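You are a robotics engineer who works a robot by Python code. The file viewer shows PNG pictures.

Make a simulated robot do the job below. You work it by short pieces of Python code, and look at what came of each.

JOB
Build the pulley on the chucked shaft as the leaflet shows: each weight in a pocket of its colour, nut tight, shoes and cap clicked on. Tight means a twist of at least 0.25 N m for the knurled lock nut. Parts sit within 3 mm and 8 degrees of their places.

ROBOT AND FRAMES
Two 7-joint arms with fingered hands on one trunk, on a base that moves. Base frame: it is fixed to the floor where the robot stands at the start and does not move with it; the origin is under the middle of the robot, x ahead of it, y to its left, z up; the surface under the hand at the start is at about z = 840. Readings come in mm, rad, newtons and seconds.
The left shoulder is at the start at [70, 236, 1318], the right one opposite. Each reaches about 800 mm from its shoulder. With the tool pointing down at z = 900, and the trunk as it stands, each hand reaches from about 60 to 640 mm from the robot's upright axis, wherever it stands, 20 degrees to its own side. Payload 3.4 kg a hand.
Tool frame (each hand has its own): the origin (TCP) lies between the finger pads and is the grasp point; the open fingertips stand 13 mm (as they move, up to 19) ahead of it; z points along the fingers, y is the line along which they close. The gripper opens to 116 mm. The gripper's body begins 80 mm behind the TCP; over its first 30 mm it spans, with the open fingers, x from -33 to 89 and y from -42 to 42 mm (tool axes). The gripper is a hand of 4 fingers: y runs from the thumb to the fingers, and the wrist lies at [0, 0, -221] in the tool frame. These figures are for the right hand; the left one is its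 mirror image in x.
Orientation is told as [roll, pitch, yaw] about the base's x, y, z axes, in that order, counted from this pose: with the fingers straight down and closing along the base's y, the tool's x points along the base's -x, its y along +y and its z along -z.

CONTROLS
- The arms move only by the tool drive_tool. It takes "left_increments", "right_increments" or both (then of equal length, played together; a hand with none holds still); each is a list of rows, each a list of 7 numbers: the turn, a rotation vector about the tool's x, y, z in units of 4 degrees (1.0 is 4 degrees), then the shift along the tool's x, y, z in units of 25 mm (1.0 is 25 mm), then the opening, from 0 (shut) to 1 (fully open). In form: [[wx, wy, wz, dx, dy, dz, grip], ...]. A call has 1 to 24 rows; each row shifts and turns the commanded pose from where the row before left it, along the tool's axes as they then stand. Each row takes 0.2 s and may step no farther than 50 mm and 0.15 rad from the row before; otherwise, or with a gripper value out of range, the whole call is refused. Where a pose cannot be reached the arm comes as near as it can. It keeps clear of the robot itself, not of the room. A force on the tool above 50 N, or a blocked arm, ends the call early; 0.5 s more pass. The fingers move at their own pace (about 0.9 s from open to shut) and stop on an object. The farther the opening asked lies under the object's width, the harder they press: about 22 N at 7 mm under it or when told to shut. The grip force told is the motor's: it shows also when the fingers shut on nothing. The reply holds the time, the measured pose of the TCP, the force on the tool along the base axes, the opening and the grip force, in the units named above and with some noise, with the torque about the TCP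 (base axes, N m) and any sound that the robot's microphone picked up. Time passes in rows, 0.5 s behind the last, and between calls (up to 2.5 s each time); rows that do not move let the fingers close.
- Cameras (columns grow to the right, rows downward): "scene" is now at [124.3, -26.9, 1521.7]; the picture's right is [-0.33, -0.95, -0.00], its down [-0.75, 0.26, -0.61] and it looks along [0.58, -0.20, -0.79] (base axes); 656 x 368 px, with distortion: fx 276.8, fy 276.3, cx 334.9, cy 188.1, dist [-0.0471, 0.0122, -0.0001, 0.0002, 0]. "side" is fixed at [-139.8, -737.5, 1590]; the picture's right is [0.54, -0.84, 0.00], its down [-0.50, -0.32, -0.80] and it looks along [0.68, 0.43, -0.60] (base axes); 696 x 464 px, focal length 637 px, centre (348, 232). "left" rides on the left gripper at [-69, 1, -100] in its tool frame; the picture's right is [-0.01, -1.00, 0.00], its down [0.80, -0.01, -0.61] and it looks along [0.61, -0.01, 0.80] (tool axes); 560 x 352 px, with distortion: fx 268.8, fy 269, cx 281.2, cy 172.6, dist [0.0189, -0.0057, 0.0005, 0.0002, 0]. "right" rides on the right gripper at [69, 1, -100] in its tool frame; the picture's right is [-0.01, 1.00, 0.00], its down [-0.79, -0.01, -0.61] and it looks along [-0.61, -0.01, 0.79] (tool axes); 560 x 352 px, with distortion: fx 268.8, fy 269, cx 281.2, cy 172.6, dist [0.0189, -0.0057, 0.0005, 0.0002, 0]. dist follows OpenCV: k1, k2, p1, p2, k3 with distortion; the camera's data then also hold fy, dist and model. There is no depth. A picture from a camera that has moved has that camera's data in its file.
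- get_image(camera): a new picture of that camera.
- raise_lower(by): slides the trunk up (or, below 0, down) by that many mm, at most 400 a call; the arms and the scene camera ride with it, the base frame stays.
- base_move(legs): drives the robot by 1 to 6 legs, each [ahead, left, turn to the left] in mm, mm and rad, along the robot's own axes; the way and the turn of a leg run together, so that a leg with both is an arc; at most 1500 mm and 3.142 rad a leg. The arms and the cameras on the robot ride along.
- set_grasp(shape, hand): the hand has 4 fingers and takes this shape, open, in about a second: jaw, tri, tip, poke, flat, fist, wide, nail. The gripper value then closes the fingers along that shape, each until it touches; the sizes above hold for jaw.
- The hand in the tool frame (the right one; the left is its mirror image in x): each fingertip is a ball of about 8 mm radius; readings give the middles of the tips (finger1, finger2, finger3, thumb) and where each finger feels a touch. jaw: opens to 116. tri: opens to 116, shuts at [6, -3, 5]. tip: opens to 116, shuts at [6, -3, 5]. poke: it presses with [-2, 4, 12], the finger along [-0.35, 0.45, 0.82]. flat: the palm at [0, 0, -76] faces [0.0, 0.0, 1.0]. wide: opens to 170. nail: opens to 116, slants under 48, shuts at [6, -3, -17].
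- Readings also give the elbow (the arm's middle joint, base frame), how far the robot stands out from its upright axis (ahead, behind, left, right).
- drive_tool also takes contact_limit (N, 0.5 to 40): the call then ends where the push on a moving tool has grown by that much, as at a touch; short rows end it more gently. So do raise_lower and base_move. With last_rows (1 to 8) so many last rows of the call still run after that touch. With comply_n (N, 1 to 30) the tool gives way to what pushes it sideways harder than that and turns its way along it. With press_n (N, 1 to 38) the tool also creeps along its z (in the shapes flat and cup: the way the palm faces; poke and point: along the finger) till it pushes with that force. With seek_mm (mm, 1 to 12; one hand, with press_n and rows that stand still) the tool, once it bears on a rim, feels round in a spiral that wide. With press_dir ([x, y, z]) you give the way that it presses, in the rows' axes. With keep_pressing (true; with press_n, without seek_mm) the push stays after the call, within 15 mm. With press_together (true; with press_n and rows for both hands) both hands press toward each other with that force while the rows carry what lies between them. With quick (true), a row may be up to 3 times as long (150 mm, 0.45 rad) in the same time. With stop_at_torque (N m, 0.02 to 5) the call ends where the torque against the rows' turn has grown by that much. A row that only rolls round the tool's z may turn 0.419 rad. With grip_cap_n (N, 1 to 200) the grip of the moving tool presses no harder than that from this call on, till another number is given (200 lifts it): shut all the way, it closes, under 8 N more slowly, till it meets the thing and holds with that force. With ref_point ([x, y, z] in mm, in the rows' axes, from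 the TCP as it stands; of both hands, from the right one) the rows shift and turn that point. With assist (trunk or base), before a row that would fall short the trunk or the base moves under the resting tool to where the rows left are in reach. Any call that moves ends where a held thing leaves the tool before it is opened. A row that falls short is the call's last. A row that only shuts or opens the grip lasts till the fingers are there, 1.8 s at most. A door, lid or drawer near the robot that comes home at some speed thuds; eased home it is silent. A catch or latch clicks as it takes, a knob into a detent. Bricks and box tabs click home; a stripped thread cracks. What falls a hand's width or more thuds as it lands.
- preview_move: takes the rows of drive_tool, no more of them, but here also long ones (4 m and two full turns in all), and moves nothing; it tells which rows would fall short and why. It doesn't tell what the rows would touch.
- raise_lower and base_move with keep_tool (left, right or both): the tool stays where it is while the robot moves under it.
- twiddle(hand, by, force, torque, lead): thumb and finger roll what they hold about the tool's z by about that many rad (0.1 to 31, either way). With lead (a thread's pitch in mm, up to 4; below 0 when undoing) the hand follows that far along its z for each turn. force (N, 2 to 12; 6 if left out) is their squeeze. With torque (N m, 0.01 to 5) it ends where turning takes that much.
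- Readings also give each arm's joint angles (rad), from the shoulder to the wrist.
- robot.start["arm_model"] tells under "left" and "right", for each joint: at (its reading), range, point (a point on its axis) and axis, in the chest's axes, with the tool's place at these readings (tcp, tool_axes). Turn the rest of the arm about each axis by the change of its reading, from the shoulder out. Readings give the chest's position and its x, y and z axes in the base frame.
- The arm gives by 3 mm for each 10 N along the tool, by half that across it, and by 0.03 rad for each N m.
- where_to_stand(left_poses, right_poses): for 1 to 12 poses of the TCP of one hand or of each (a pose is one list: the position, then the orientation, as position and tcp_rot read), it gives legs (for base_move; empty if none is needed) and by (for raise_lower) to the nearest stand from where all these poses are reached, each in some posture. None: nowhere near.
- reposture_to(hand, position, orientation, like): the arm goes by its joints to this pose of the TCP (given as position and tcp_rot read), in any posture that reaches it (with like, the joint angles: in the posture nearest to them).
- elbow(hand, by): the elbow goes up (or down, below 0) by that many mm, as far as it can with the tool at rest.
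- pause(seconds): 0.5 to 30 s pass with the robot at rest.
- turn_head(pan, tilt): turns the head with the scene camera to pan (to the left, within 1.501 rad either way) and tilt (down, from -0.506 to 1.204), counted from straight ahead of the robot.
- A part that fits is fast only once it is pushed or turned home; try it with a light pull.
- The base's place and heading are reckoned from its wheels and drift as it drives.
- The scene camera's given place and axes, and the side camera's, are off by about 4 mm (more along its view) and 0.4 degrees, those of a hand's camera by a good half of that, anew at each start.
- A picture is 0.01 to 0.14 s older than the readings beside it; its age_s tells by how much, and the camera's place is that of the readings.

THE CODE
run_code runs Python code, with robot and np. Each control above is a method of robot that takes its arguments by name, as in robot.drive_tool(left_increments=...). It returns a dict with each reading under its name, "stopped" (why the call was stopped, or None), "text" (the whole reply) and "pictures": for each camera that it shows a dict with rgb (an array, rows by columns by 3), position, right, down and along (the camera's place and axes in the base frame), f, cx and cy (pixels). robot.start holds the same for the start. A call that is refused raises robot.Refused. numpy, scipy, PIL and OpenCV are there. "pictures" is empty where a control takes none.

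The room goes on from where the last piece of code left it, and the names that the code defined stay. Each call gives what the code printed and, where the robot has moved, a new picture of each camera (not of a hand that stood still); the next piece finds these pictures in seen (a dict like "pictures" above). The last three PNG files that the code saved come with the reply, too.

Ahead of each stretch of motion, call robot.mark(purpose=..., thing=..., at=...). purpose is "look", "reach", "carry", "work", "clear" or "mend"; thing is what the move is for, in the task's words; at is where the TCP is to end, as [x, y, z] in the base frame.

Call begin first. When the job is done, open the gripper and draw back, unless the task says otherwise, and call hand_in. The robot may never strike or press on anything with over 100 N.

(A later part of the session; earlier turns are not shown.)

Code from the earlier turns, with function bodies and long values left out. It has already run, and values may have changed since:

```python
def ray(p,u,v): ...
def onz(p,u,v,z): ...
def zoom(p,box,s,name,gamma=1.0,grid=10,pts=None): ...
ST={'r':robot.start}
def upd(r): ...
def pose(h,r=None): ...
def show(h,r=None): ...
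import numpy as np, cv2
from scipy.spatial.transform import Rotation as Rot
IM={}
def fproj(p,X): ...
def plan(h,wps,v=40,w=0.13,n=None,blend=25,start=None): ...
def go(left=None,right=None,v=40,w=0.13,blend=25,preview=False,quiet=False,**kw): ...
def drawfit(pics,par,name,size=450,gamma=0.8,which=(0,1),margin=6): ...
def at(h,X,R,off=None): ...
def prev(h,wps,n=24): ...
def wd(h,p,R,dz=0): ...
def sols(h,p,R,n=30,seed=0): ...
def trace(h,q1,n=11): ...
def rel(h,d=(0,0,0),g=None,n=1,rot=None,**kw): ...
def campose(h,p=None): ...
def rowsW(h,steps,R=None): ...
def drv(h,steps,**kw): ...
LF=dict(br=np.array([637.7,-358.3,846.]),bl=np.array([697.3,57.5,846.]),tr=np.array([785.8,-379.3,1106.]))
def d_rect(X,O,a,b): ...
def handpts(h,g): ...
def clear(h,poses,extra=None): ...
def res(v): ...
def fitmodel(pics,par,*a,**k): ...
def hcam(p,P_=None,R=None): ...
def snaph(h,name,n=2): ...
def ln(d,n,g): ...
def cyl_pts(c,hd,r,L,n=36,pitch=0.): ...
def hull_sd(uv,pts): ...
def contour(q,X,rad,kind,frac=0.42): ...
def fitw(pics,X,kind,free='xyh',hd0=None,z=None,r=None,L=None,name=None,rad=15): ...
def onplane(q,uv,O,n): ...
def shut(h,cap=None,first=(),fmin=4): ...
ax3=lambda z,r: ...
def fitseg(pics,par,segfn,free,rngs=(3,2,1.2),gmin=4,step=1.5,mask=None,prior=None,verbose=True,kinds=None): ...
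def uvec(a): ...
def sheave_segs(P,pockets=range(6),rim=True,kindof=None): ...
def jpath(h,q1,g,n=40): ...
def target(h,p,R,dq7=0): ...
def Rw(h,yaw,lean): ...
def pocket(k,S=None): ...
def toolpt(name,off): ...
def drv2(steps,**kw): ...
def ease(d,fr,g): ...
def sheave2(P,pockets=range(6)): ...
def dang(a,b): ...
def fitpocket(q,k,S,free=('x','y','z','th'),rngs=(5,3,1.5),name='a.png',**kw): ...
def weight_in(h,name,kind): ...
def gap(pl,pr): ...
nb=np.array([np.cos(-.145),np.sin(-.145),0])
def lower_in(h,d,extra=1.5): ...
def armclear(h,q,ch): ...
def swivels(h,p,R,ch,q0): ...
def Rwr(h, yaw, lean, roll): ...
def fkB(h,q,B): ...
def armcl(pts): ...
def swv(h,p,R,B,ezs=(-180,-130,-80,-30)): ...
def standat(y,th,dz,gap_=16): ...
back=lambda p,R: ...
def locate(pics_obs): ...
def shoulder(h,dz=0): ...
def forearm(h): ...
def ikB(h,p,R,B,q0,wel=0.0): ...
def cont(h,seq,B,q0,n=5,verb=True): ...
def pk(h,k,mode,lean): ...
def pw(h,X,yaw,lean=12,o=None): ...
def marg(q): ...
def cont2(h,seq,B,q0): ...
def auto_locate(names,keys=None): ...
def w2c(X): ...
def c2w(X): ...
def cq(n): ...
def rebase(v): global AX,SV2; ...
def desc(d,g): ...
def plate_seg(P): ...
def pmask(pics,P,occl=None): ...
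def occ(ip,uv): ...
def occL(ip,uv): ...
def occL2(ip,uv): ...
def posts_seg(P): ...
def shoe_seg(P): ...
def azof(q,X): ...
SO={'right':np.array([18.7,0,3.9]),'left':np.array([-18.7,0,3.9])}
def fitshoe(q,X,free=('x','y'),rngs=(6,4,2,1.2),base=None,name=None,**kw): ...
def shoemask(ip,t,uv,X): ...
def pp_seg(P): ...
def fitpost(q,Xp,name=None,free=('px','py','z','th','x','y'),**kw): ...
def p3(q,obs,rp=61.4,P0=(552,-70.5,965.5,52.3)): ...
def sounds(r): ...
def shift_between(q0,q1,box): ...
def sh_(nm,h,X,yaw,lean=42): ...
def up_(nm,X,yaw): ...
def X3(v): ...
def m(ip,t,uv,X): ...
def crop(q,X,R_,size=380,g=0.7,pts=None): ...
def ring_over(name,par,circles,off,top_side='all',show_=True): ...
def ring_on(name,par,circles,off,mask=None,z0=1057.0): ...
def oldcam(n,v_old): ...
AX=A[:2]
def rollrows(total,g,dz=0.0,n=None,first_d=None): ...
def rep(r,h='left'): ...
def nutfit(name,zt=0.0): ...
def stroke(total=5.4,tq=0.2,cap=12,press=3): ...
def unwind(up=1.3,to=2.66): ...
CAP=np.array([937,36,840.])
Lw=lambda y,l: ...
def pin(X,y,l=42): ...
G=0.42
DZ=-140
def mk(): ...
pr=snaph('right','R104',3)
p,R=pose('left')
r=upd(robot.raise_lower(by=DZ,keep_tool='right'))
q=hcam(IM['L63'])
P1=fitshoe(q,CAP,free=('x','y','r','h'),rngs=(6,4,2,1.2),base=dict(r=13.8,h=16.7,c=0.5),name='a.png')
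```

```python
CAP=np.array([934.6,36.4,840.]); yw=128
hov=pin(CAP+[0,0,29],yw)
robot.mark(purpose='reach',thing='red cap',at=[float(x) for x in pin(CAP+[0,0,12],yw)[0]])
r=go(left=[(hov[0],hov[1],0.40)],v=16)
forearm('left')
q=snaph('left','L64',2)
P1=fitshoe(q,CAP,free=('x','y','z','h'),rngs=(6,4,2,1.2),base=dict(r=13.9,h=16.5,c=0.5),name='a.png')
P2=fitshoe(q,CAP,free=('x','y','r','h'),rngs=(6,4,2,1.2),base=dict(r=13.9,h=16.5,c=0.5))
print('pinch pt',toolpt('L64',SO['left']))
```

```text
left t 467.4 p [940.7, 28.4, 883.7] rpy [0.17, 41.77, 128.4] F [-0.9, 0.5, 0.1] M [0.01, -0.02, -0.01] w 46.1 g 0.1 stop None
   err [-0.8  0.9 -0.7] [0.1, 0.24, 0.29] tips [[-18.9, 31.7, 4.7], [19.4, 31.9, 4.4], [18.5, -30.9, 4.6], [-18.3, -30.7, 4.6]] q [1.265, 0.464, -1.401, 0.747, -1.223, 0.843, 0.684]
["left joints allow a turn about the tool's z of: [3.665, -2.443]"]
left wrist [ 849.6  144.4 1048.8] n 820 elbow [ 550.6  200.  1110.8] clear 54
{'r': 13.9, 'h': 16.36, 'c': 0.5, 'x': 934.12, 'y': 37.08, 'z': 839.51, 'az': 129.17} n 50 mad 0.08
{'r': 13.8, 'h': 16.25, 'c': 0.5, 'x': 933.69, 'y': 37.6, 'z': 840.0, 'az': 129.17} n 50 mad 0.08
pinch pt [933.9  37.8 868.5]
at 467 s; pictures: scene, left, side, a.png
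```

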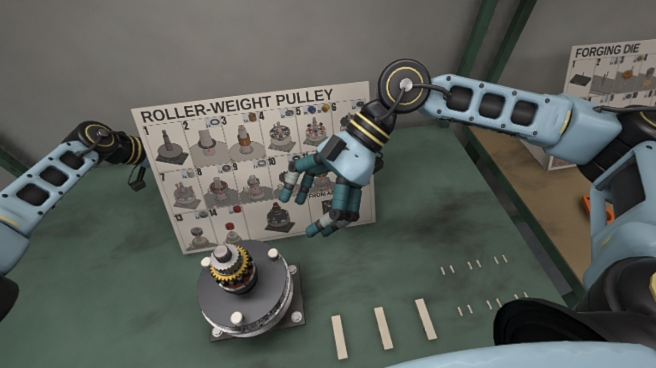

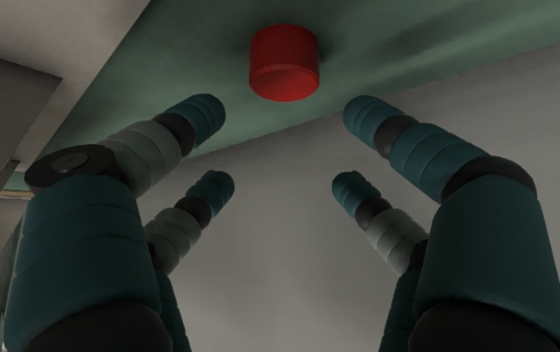

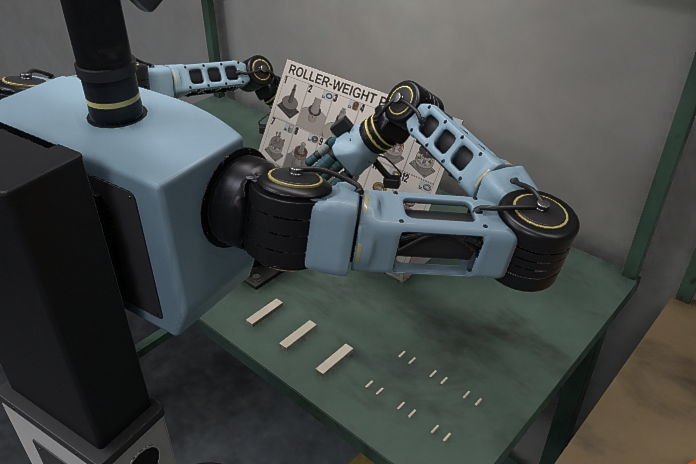

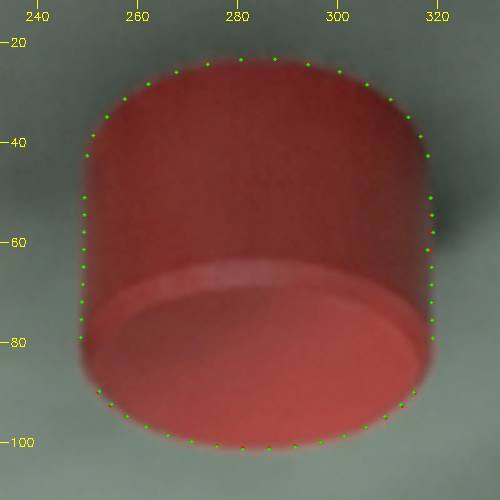

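```python
CAP=np.array([934.4,36.7,839.4])
d=CAP+[0,0,11.8]-toolpt('L64',SO['left']); print(d)
r=drv('left',desc(d,0.34))
p,R=pose('left'); pp=p+R@SO['left']; print(pp)
if abs(r['left_wrist_force'][2])<2.5:
    r=shut('left',cap=7.5,fmin=5)
q=snaph('left','L65',2)
print(toolpt('L65',SO['left']))
```

```text
[  0.5  -1.1 -17.3]
left t 468.6 p [940.9, 25.7, 866.0] rpy [0.29, 41.88, 128.4] F [0.4, 0.2, 1.1] M [0.01, -0.01, 0.02] w 38.2 g 0.0 stop None
   tips [[-19.5, 27.8, 4.7], [19.2, 28.4, 4.3], [19.0, -27.9, 4.8], [-18.3, -26.3, 5.1]] [] None
[933.9  34.6 850.6]
left t 471.0 p [939.4, 26.3, 865.9] rpy [0.06, 41.77, 128.34] F [0.1, 0.0, 0.4] M [0.0, 0.0, -0.02] w 13.7 g 3.8 stop None
   tips [[-19.4, 20.8, 4.9], [19.1, 6.6, 3.7], [19.5, -6.8, 3.7], [-17.3, -17.6, 5.1]] [] [[-20.7, 15.3, 3.5], None, None, [-19.9, -11.2, 4.4]]
left t 472.2 p [939.4, 26.1, 866.0] rpy [0.0, 41.94, 128.46] F [0.1, -0.1, -0.4] M [-0.03, -0.02, 0.03] w 14.1 g 5.7 stop None
   tips [[-18.5, 20.9, 4.3], [19.3, 6.3, 3.8], [19.5, -6.8, 3.7], [-18.7, -16.9, 4.1]] [] [[-20.7, 14.8, 3.1], None, None, [-19.0, -11.1, 2.5]]
[933.4  34.9 851.9]
at 472 s; pictures: scene, left, side
```

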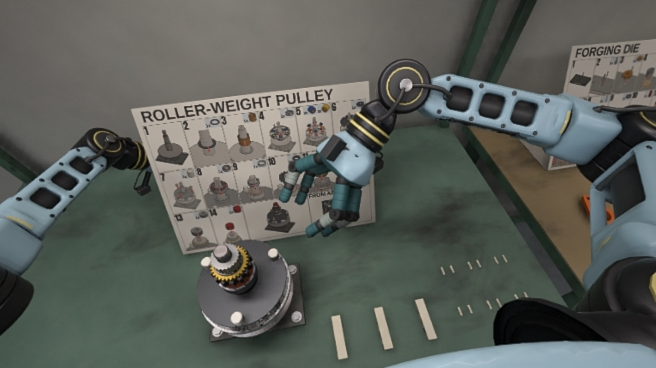

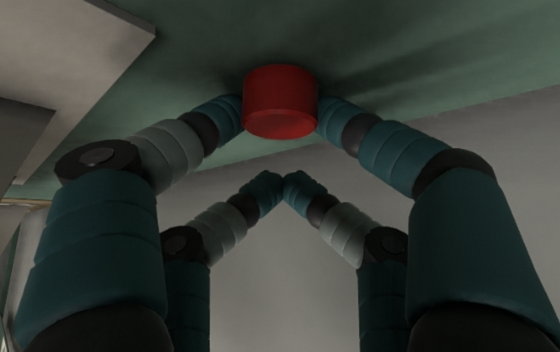

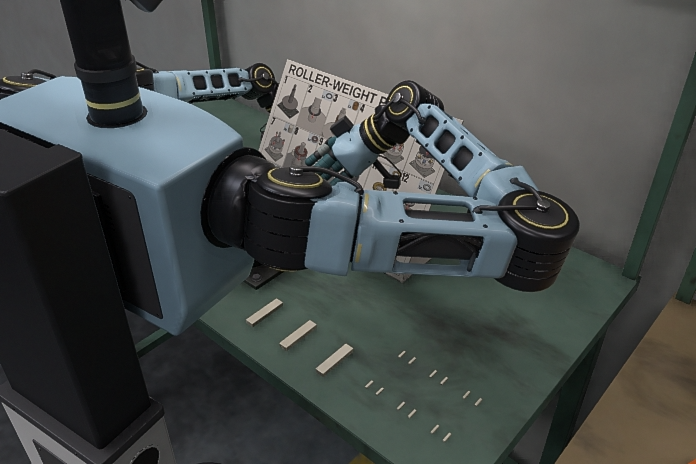

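```python
q=hcam(IM['L65'])
P1=fitshoe(q,CAP,free=('x','y','z'),rngs=(6,4,2,1.2),base=dict(r=13.95,h=16.45,c=0.5),name='a.png')
P_,R_=IM['L65']['tool']
c=np.array([P1['x'],P1['y'],P1['z']]); d=c-toolpt('L65',SO['left'])
print('cap bottom rel pinch: along',d@uvec(yw+180),'across',d@uvec(yw+90),'z',d[2])
zoom(q,(200,40,370,200),6,'b.png',0.7)
```

```text
{'r': 13.95, 'h': 16.45, 'c': 0.5, 'x': 929.2, 'y': 41.79, 'z': 843.56, 'az': 130.61} n 40 mad 0.57
cap bottom rel pinch: along -8.013709368620791 across -0.9737141997569485 z -8.327766111787128
at 472 s; pictures: a.png, b.png
```

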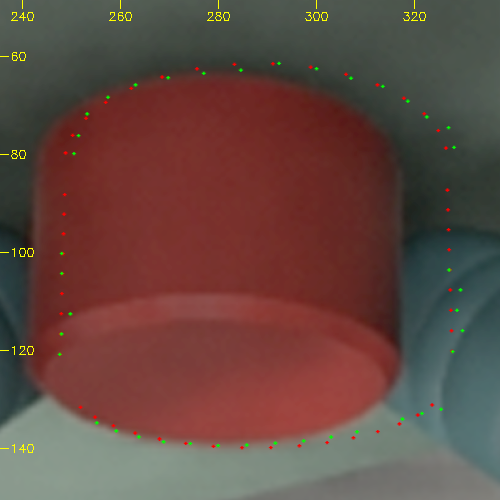

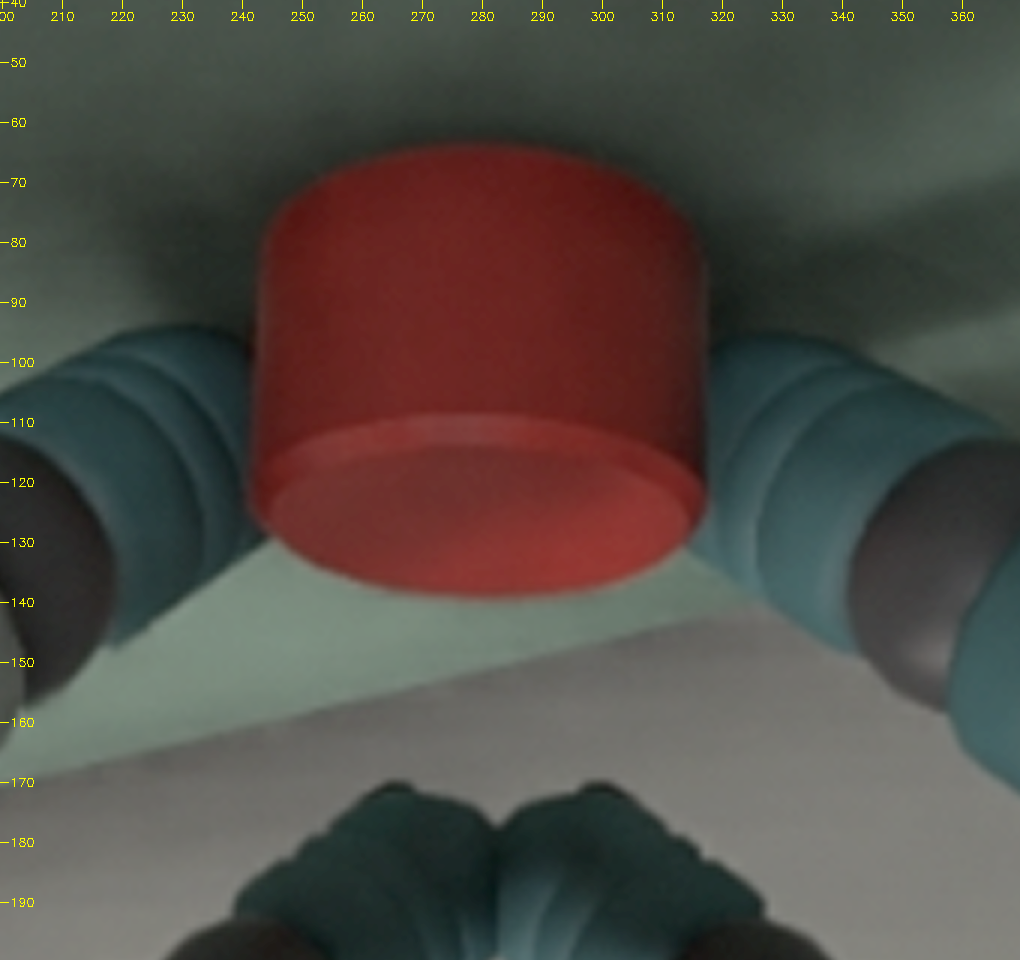

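```python
def cap_seg(P):
    X=[];T=[];tags=[]; az=P['az']
    for a in np.arange(-70,71,10.): X.append(uvec(az+a)*P['r']);T.append(uvec(az+a+90));tags.append(('rgb',a,'bot'))
    for a in np.arange(120,241,10.): X.append(uvec(az+a)*(P['r']-P['c'])+[0,0,P['h']]);T.append(uvec(az+a+90));tags.append(('rgb',a,'top'))
    for a in np.arange(-60,61,10.): X.append(uvec(az+a)*P['r']+[0,0,P['h']-P['c']]);T.append(uvec(az+a+90));tags.append(('rgb',a,'sh'))
    for s in(-1,1):
        for t in np.linspace(0.1,0.85,9): X.append(uvec(az+s*P.get('sa',82))*P['r']+[0,0,P['h']*t]);T.append(np.array([0,0,1.]));tags.append(('rgb',t,'side'))
    X=np.array(X);T=np.array(T)
    if 'tx' in P: Q=Rot.from_rotvec(np.radians([P['tx'],P['ty'],0])); X=Q.apply(X-[0,0,P['h']/2])+[0,0,P['h']/2];T=Q.apply(T)
    return X+[P['x'],P['y'],P['z']],T,tags
def fitcap(q,X,free=('x','y','z'),rngs=(5,3,2,1.2),base=None,name=None,**kw):
    P=dict(base or CAPM,x=X[0],y=X[1],z=X[2],az=azof(q,X)); P.pop('_draw',None)
    P=fitseg([q],P,cap_seg,list(free),rngs=rngs,gmin=1.5,**kw)
    if name: drawfit([q],P,name,500,0.6,margin=12)
    return P
CAPM=dict(r=14,h=16.8,c=1.0)
Pa=fitcap(hcam(IM['L63']),[935,35.6,839],free=('x','y','z','h','c'),rngs=(2,1.2))
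Pb=fitcap(hcam(IM['L64']),[934.5,36.6,839],free=('x','y','z','h','c'),rngs=(2,1.2),name='a.png')
CAPM=dict(r=14,h=Pb['h'],c=Pb['c'])
q=hcam(IM['L65'])
X0=onz(q,280,126,839+16.8); X0[2]=839; print(X0)
Pc=fitcap(q,X0,name='b.png')
Pd=fitcap(q,[Pc['x'],Pc['y'],Pc['z']],free=('x','y','z','tx','ty'),base=dict(CAPM,tx=0,ty=0),rngs=(2,1.2))
c=np.array([Pc['x'],Pc['y'],Pc['z']]); d=c-toolpt('L65',SO['left'])
print('cap bottom rel pinch: along',d@uvec(yw+180),'across',d@uvec(yw+90),'z',d[2])
```

```text
{'r': 14.0, 'h': 16.98, 'c': 1.22, 'x': 935.03, 'y': 35.68, 'z': 839.14, 'az': 121.64} n 59 mad 0.06
{'r': 14.0, 'h': 17.01, 'c': 1.13, 'x': 934.75, 'y': 36.26, 'z': 838.72, 'az': 129.2} n 59 mad 0.07
[932.9  32.9 839. ]
{'r': 14.0, 'h': 17.01, 'c': 1.13, 'x': 930.13, 'y': 36.06, 'z': 841.17, 'az': 128.5} n 59 mad 0.20
{'r': 14.0, 'h': 17.01, 'c': 1.13, 'tx': -0.19, 'ty': -1.03, 'x': 930.27, 'y': 35.89, 'z': 841.11, 'az': 128.38} n 59 mad 0.11
cap bottom rel pinch: along -2.9308152064383086 across 1.824896585481672 z -10.710696492346528
at 472 s; pictures: a.png, b.png
```

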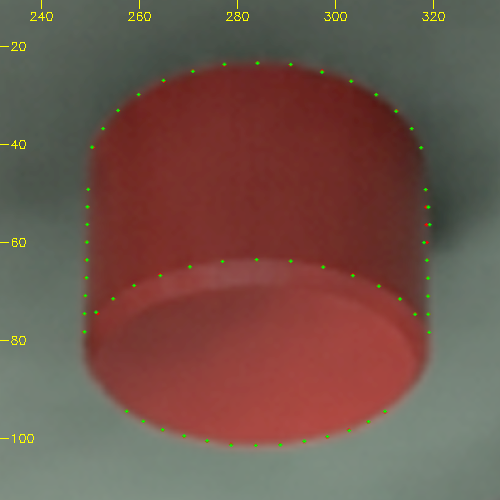

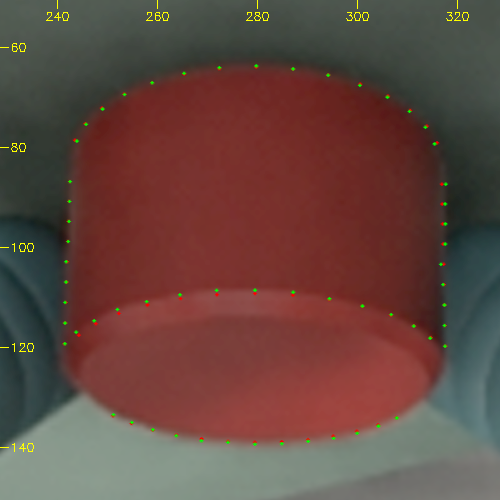

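```python
def capin(name,X0=None,draw='a.png'):
    q=hcam(IM[name]); P_,R_=IM[name]['tool']
    X0=P_+R_@REL['t'] if X0 is None else X0
    P=fitcap(q,X0,free=('x','y','z'),verbose=False)
    P=fitcap(q,[P['x'],P['y'],P['z']],free=('x','y','z','tx','ty'),base=dict(CAPM,tx=0,ty=0),rngs=(3,2,1.2),name=draw)
    c=np.array([P['x'],P['y'],P['z']]); d=c-toolpt(name,SO['left']); REL['t']=R_.T@(c-P_)
    yy=np.degrees(np.arctan2(R_[1,1],R_[0,1]))-90
    print('cap bottom rel pinch: along %.1f across %.1f z %.1f'%(d@uvec(yy+180),d@uvec(yy+90),d[2]),'tilt along %.1f across %.1f'%(np.array([P['ty'],-P['tx'],0])@uvec(yy+180),np.array([P['ty'],-P['tx'],0])@uvec(yy+90)))
    return P
REL={}; P_,R_=IM['L65']['tool']; REL['t']=R_.T@(c-P_)
r=drv('left',[((0,0,0),0.0)]*2,grip_cap_n=12)
q=snaph('left','L66',2); P=capin('L66')
```

```text
left t 473.3 p [939.4, 26.1, 866.0] rpy [0.0, 41.94, 128.46] F [-0.6, -0.5, -0.3] M [0.02, 0.02, -0.01] w 14.1 g 12.5 stop None
   tips [[-18.9, 19.8, 4.0], [19.3, 6.3, 3.8], [18.9, -5.7, 4.0], [-17.9, -15.9, 4.0]] [] [[-19.5, 14.8, 3.3], None, None, [-18.9, -11.0, 3.6]]
{'r': 14.0, 'h': 17.01, 'c': 1.13, 'tx': 0.06, 'ty': -1.28, 'x': 929.85, 'y': 36.42, 'z': 841.38, 'az': 128.38} n 59 mad 0.11
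cap bottom rel pinch: along -3.4 across 1.8 z -10.5 tilt along -0.7 across 1.0
at 473 s; pictures: scene, side, a.png
```

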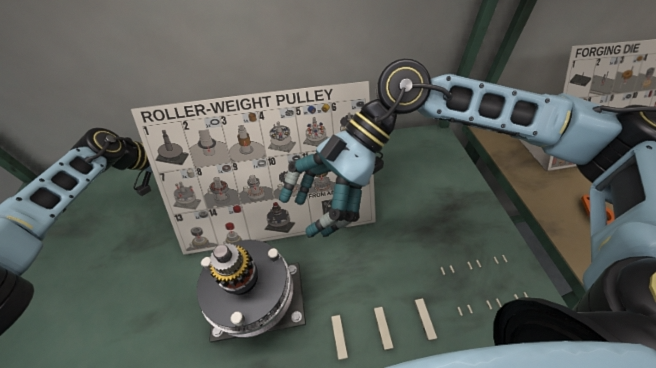

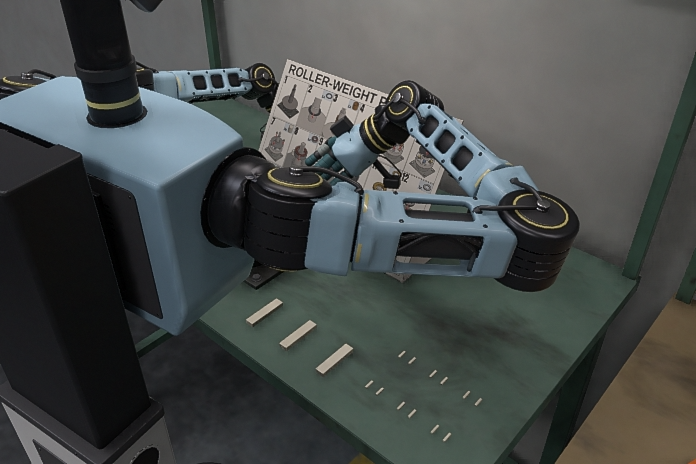

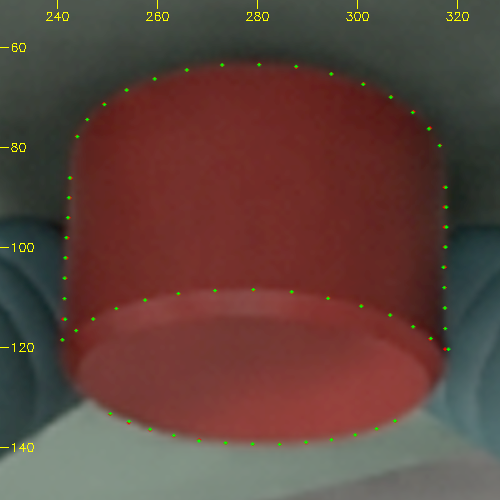

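```python
robot.mark(purpose='carry',thing='red cap',at=[556,-60,1085])
p,R=pose('left')
r=go(left=[(p+[0,0,18],None,0.0,10),(p+uvec(yw)*20+[0,15,34],None,0.0,18)],blend=8)
q=snaph('left','L67',2); P=capin('L67')
print(r['left_touch'])
```

```text
left t 475.0 p [928.7, 57.2, 899.7] rpy [0.0, 41.94, 128.46] F [0.4, -0.2, -0.5] M [0.0, 0.03, 0.0] w 13.8 g 12.0 stop None
   err [ 1.6  0.3 -0.3] [-0.0, 0.0, 0.0] tips [[-18.9, 19.8, 4.0], [19.3, 6.3, 3.8], [18.9, -5.7, 4.0], [-17.9, -15.9, 4.0]] q [1.276, 0.588, -1.398, 0.881, -1.229, 0.864, 0.714]
["left joints allow a turn about the tool's z of: [3.665, -2.443]"]
{'r': 14.0, 'h': 17.01, 'c': 1.13, 'tx': -0.12, 'ty': -1.32, 'x': 919.09, 'y': 67.1, 'z': 875.13, 'az': 128.4} n 59 mad 0.12
cap bottom rel pinch: along -3.1 across 1.8 z -10.7 tilt along -0.9 across 1.0
[[-19.7, 15.2, 2.9], None, None, [-17.9, -10.6, 3.4]]
at 475 s; pictures: scene, left, side, a.png
```

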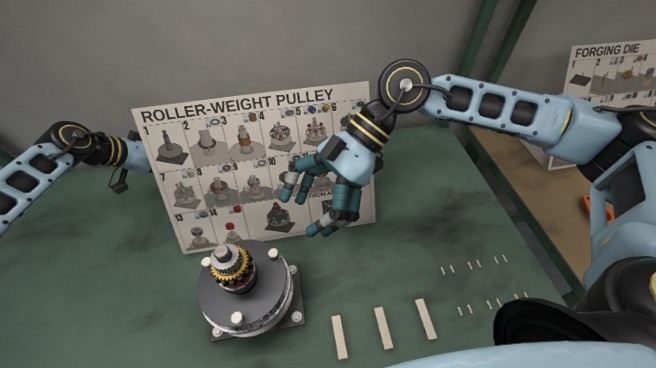

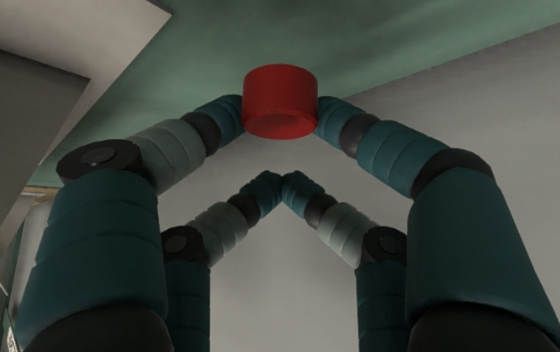

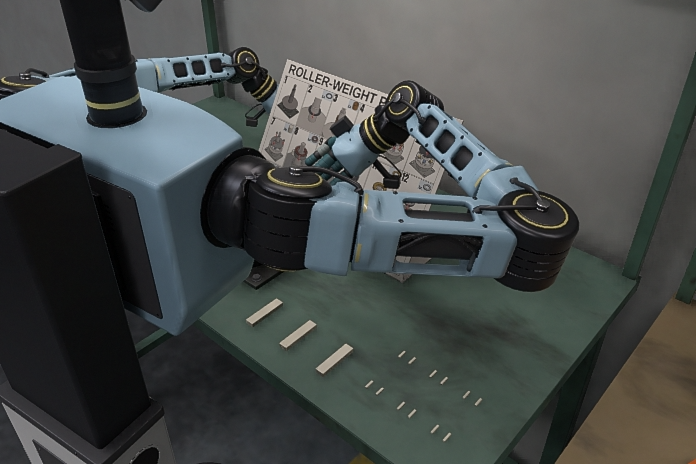

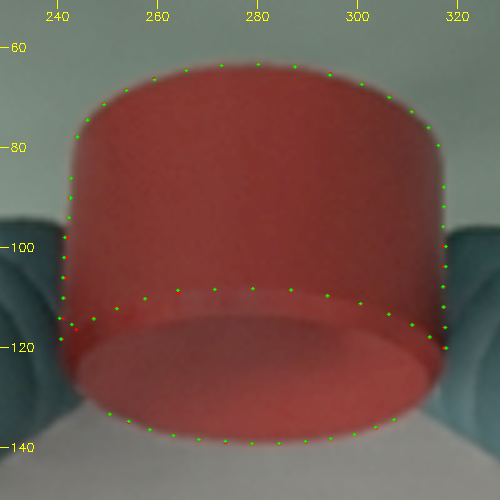

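```python
r=ST['r']; q0=np.array(r['left_joint angles']); ch=np.array(r['chest position']); B1=[ch[0],ch[1],ch[2],0.004]
YP=45
def capat(X,y,l=42):
    R=Lw(y,l); return at('left',X,R,REL['t']),R
T0=np.array([AX[0],AX[1],1058+13.])
w_=[capat([865,150,925],115),capat([730,160,1020],85),capat([610,20,1090],55),capat(T0+[8,8,10],YP),capat(T0,YP)]
q,e=cont('left',[(str(i),p,R) for i,(p,R) in enumerate(w_)]+[('on',*capat(T0-[0,0,28],YP))],B1,q0)
wps=[(w_[0][0],w_[0][1],0.0),(w_[1][0],w_[1][1],0.0),(w_[2][0],w_[2][1],0.0),(w_[3][0],w_[3][1],0.0,30),(w_[4][0],w_[4][1],0.0,12)]
PLN=plan('left',wps,v=36,w=0.12); print(len(PLN))
clear('left',[(p,R,0.2) for p,R,g in PLN]); prr=pose('right'); print(gap([(p,R,0.2) for p,R,g in PLN],[(prr[0],prr[1],0.5)]*len(PLN)))
r=prev('left',wps)
```

```text
left 0 e 0.00/0.00 q [1.29, 0.82, -1.28, 0.98, -1.12, 1.17, 0.42] marg 0.83 j6 wd 536 elb [506, 284, 1133] wr [810, 272, 1116]
   left 1 e 0.00/0.00 q [1.62, 1.15, -1.55, 1.4, -0.84, 1.52, 0.17] marg 0.49 j6 wd 478 elb [443, 340, 1189] wr [743, 293, 1211]
   left 2 e 0.00/0.00 q [1.91, 1.04, -1.68, 1.84, -0.64, 1.55, 0.23] marg 0.46 j6 wd 395 elb [459, 324, 1234] wr [688, 129, 1281]
   left 3 e 0.00/0.00 q [1.87, 0.85, -1.63, 1.97, -0.63, 1.41, 0.3] marg 0.55 j4 wd 368 elb [498, 290, 1241] wr [656, 31, 1272]
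   left 4 e 0.00/0.00 q [1.83, 0.85, -1.61, 2.0, -0.66, 1.38, 0.33] marg 0.51 j4 wd 360 elb [501, 288, 1233] wr [648, 23, 1262]
   left on e 0.00/0.00 q [1.74, 0.86, -1.6, 2.03, -0.73, 1.35, 0.32] marg 0.49 j4 wd 355 elb [503, 290, 1216] wr [648, 23, 1234]
20
left clear {'leaf': 58, 'shaft': 16, 'table': 43, 'disc': 101, 'wall': 67} wrist dist 360 545
90.0406638745446
every row is in reach
at 475 s; pictures: scene, side
```

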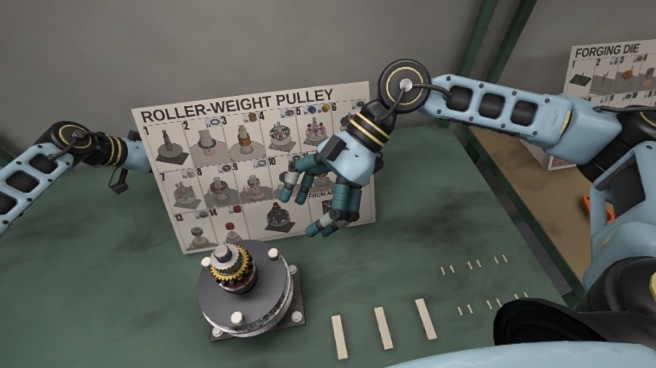

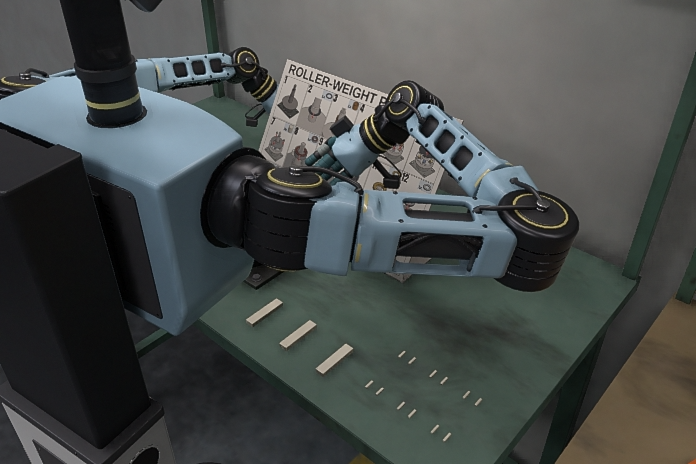

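```python
robot.mark(purpose='carry',thing='red cap',at=[float(x) for x in w_[4][0]])
r=go(left=wps,v=34,w=0.12)
q=snaph('left','L68',2); P=capin('L68',draw=None)
pr=snaph('right','R105',3)
zoom(q,(200,0,370,170),6,'a.png',0.7)
zoom(pr,(225,165,335,275),9,'b.png',0.7)
```

```text
left t 479.9 p [542.0, -78.9, 1098.9] rpy [0.06, 42.23, 44.58] F [0.2, 0.2, -0.5] M [-0.03, -0.01, -0.03] w 13.9 g 12.3 stop None
   err [-1.4  3.   1.8] [-0.13, 0.19, -0.46] tips [[-18.9, 19.8, 4.0], [19.3, 6.3, 3.8], [18.9, -5.7, 4.0], [-17.9, -15.9, 4.0]] q [1.492, 0.824, -1.211, 2.014, -0.822, 1.536, 0.487]
["left joints allow a turn about the tool's z of: [3.665, -3.316]"]
{'r': 14.0, 'h': 17.01, 'c': 1.13, 'tx': -1.69, 'ty': 0.52, 'x': 552.52, 'y': -66.92, 'z': 1073.08, 'az': 44.6} n 59 mad 0.19
cap bottom rel pinch: along -4.2 across 1.9 z -10.6 tilt along -1.6 across 0.8
at 480 s; pictures: scene, left, side, a.png, b.png
```

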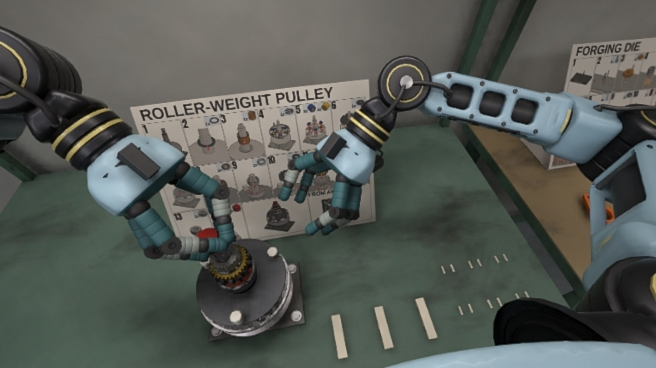

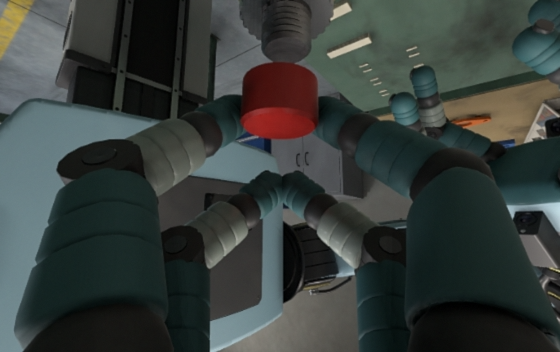

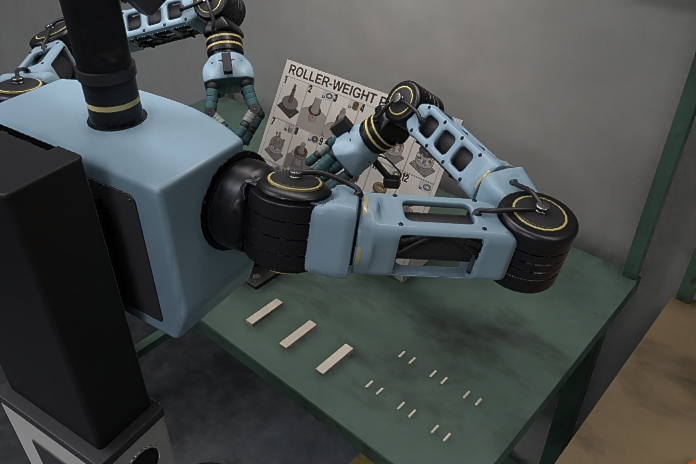

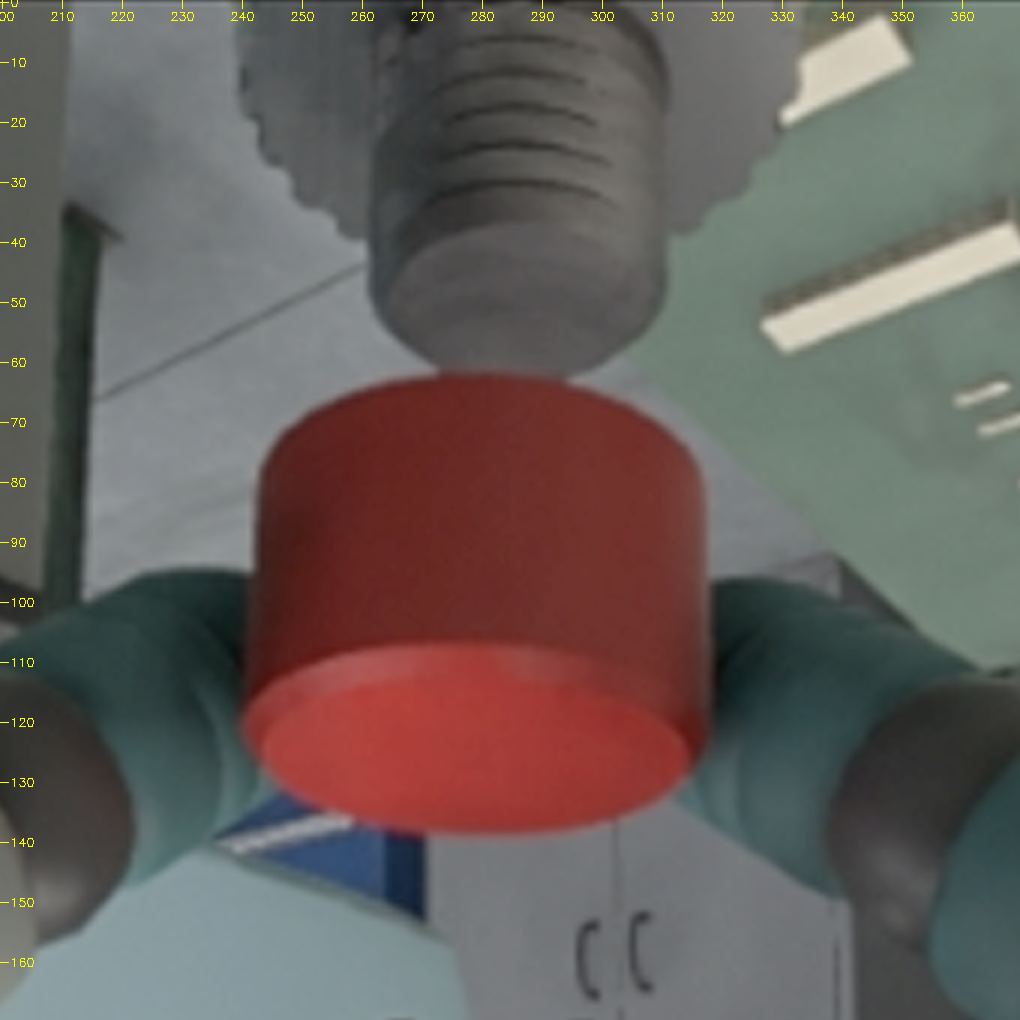

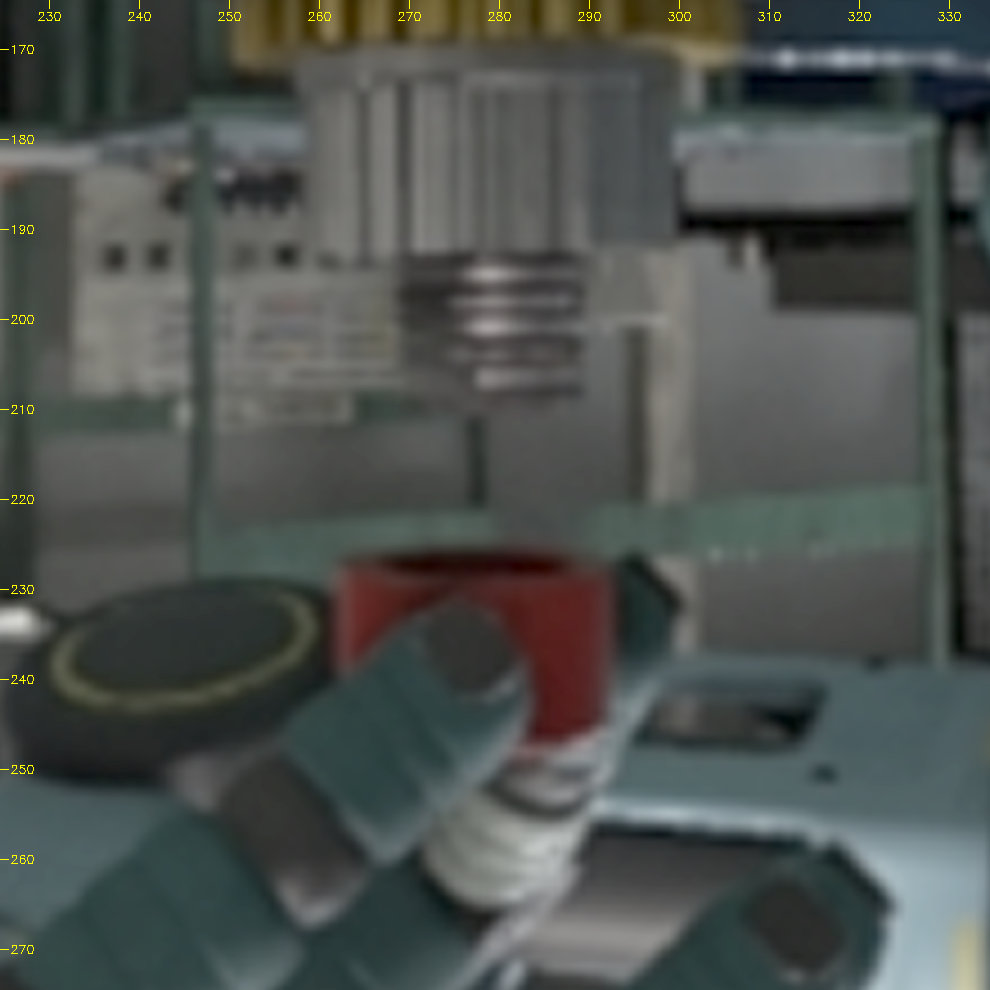

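```python
def lat(q,u,v):
    d=ray(q,u,v); h=d[:2]/np.linalg.norm(d[:2]); n=np.array([-h[1],h[0]]); return n, n@q['position'][:2]
def tri2(obs):
    A_=np.array([lat(*o)[0] for o in obs]); b=np.array([lat(*o)[1] for o in obs]); return np.linalg.solve(A_,b)
def edges(q,v0,v1,ul,ur,kind='rgb'):
    im=q['rgb'].astype(float)[v0:v1+1].mean(0)
    if kind=='red': s=(im[:,0]-im[:,1])[:,None]
    else: s=im
    g=np.linalg.norm(np.diff(s,axis=0),axis=1); out=[]
    for u in(ul,ur):
        a=int(u)-2; k=a+np.argmax(g[a:a+5]); w=g[k-1:k+2]-g[k-2:k+3].min(); out.append((w@np.arange(k-1,k+2))/w.sum()+0.5)
    return out
ql=hcam(IM['L68']); qr=hcam(IM['R105'])
e1=edges(ql,40,46,261,311); e2=edges(ql,80,90,242,317,'red'); e3=edges(qr,194,200,269,289); e4=edges(qr,229,235,262,292,'red'); e5=edges(qr,183,187,258,300)
print(e1,e2,e3,e4,e5)
S=tri2([(ql,np.mean(e1),43),(qr,np.mean(e3),197)]); C=tri2([(ql,np.mean(e2),85),(qr,np.mean(e4),232)])
print('shaft',S,'cap',C,'d',S-C)
for nm,X,uv in(('shaft top',S,(279,211.3)),('cap bottom',C,(277,227)),('nut top',S,(279,193))):
    d=ray(qr,*uv); t=np.linalg.norm(X-qr['position'][:2])/np.linalg.norm(d[:2]); print(nm,qr['position'][2]+t*d[2])
print(onz(ql,286,50.5,1058),P['x'],P['y'],P['z'])
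```

```text
[np.float64(260.92401869879035), np.float64(310.88107964273297)] [np.float64(242.53424657534245), np.float64(317.41608391608395)] [np.float64(268.6609218629663), np.float64(289.7225937679422)] [np.float64(261.7), np.float64(292.5575539568345)] [np.float64(258.3641617220615), np.float64(300.7097022297335)]
shaft [552.7 -70.2] cap [553.7 -66. ] d [-1.  -4.2]
shaft top 1058.4583296951446
cap bottom 1073.052290000907
nut top 1041.7572015727455
[ 553.2  -69.8 1058. ] 552.5204815136674 -66.92245319508905 1073.0849313237666
at 480 s; pictures: none, as the robot has not moved
```

```python
robot.mark(purpose='carry',thing='red cap',at=[541.2,-82.8,1070])
r=drv('left',desc(np.array([-0.8,-3.9,-11.3]),0.0))
ql=snaph('left','L69',2); qr=snaph('right','R106',3)
zoom(ql,(200,0,370,170),6,'a.png',0.7)
zoom(qr,(225,165,335,275),9,'b.png',0.7)
e1=edges(ql,40,46,261,311); e2=edges(ql,80,90,242,317,'red'); e3=edges(qr,194,200,269,289); e4=edges(qr,217,222,264,294,'red')
print(np.round([e1,e2,e3,e4],1))
S=tri2([(ql,np.mean(e1),43),(qr,np.mean(e3),197)]); C=tri2([(ql,np.mean(e2),85),(qr,np.mean(e4),220)])
print('shaft',S,'cap',C,'d',S-C)
```

```text
left t 481.0 p [542.7, -81.6, 1087.0] rpy [0.06, 42.23, 44.58] F [0.2, 0.2, 0.4] M [0.02, 0.02, -0.01] w 13.9 g 11.3 stop None
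   tips [[-19.3, 18.6, 3.6], [19.3, 6.3, 3.8], [18.9, -5.7, 4.0], [-17.9, -15.9, 4.0]] [] [[-20.1, 13.8, 3.2], None, None, [-19.5, -10.6, 3.4]]
[[261.5 309.3]
 [242.7 317.4]
 [268.5 289.8]
 [263.4 293.6]]
shaft [553.6 -72.6] cap [553.6 -69.7] d [ 0.  -2.8]
at 481 s; pictures: scene, left, side, a.png, b.png
```

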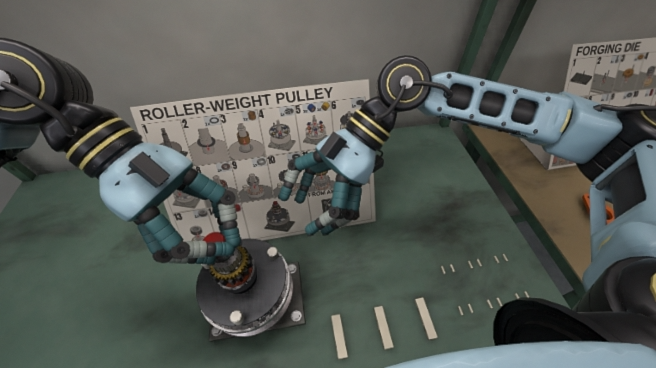

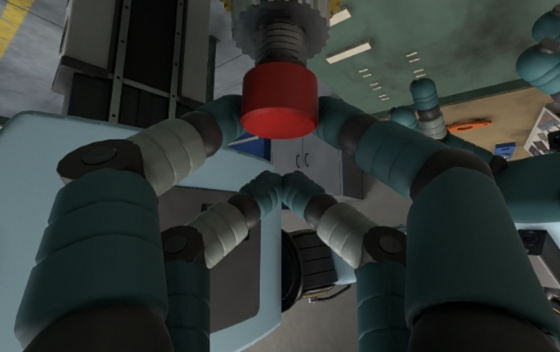

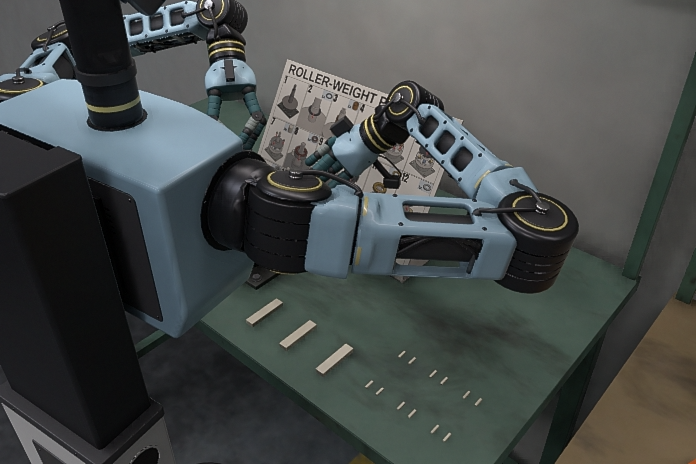

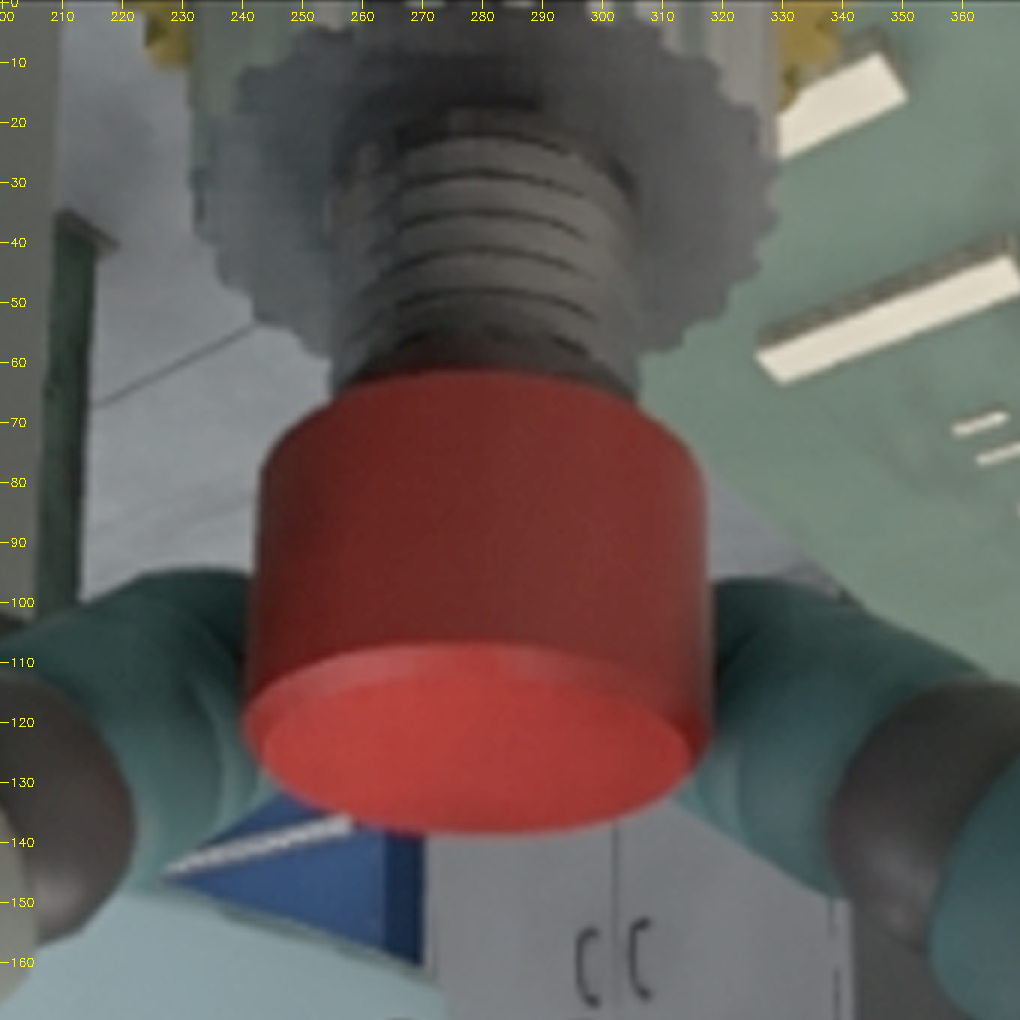

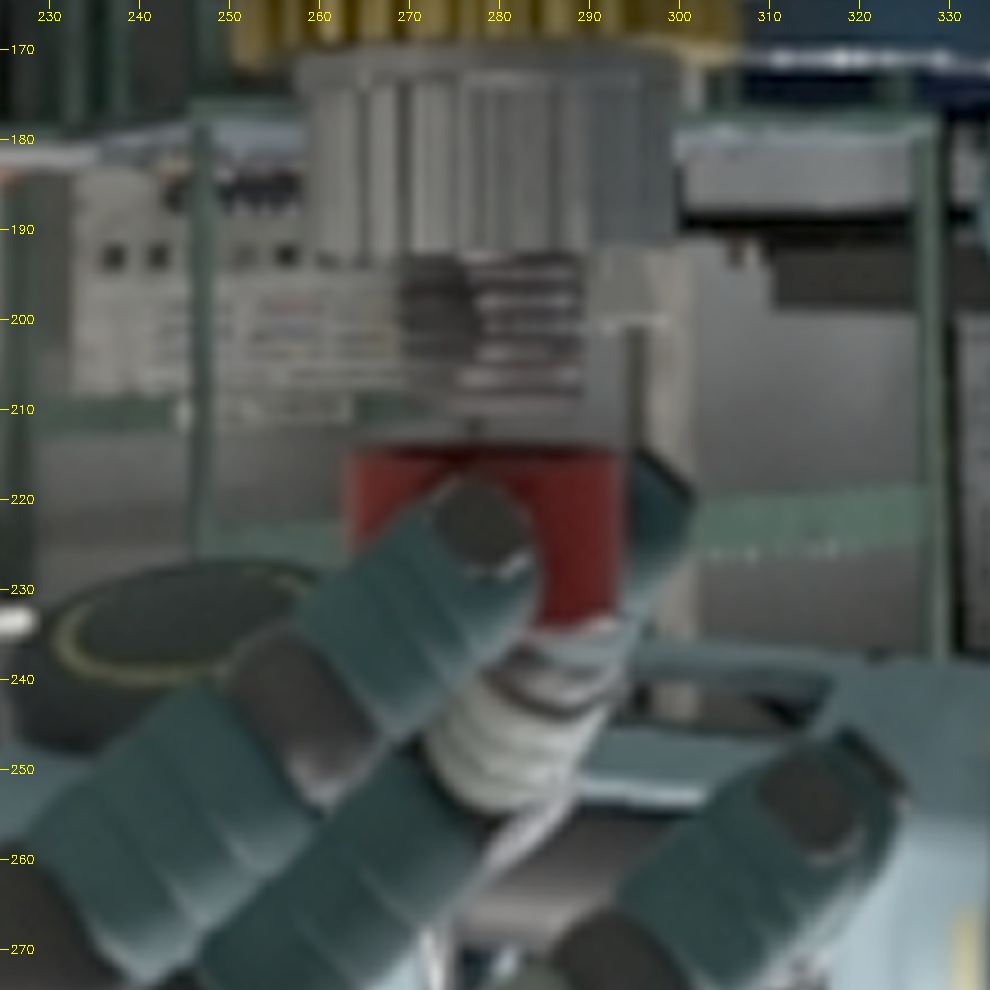

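```python
robot.mark(purpose='work',thing='red cap',at=[542,-82.2,1068])
steps=[((-0.6,-0.6,-1.5),0.0)]+ln((0,0,-18),8,0.0)
r=drv('left',steps,contact_limit=6,grip_cap_n=15)
ql=snaph('left','L70',2); qr=snaph('right','R107',3)
zoom(ql,(200,0,370,170),6,'a.png',0.7)
zoom(qr,(225,150,335,260),9,'b.png',0.7)
```

```text
left t 483.6 p [541.2, -82.7, 1072.1] rpy [-0.06, 42.06, 44.69] F [0.0, 0.9, 2.5] M [0.06, -0.02, 0.03] w 13.5 g 15.1 stop stopped in row 9 (left hand): the force on the tool changed by as much as was asked; the commanded pose now lies on the row's line, as far along as the tool got
   tips [[-19.3, 18.5, 3.3], [18.7, 5.5, 2.4], [18.9, -5.7, 4.0], [-17.9, -15.9, 4.0]] [] [[-19.5, 13.9, 1.2], None, None, [-18.7, -10.9, 3.3]]
at 484 s; pictures: scene, left, side, a.png, b.png
```

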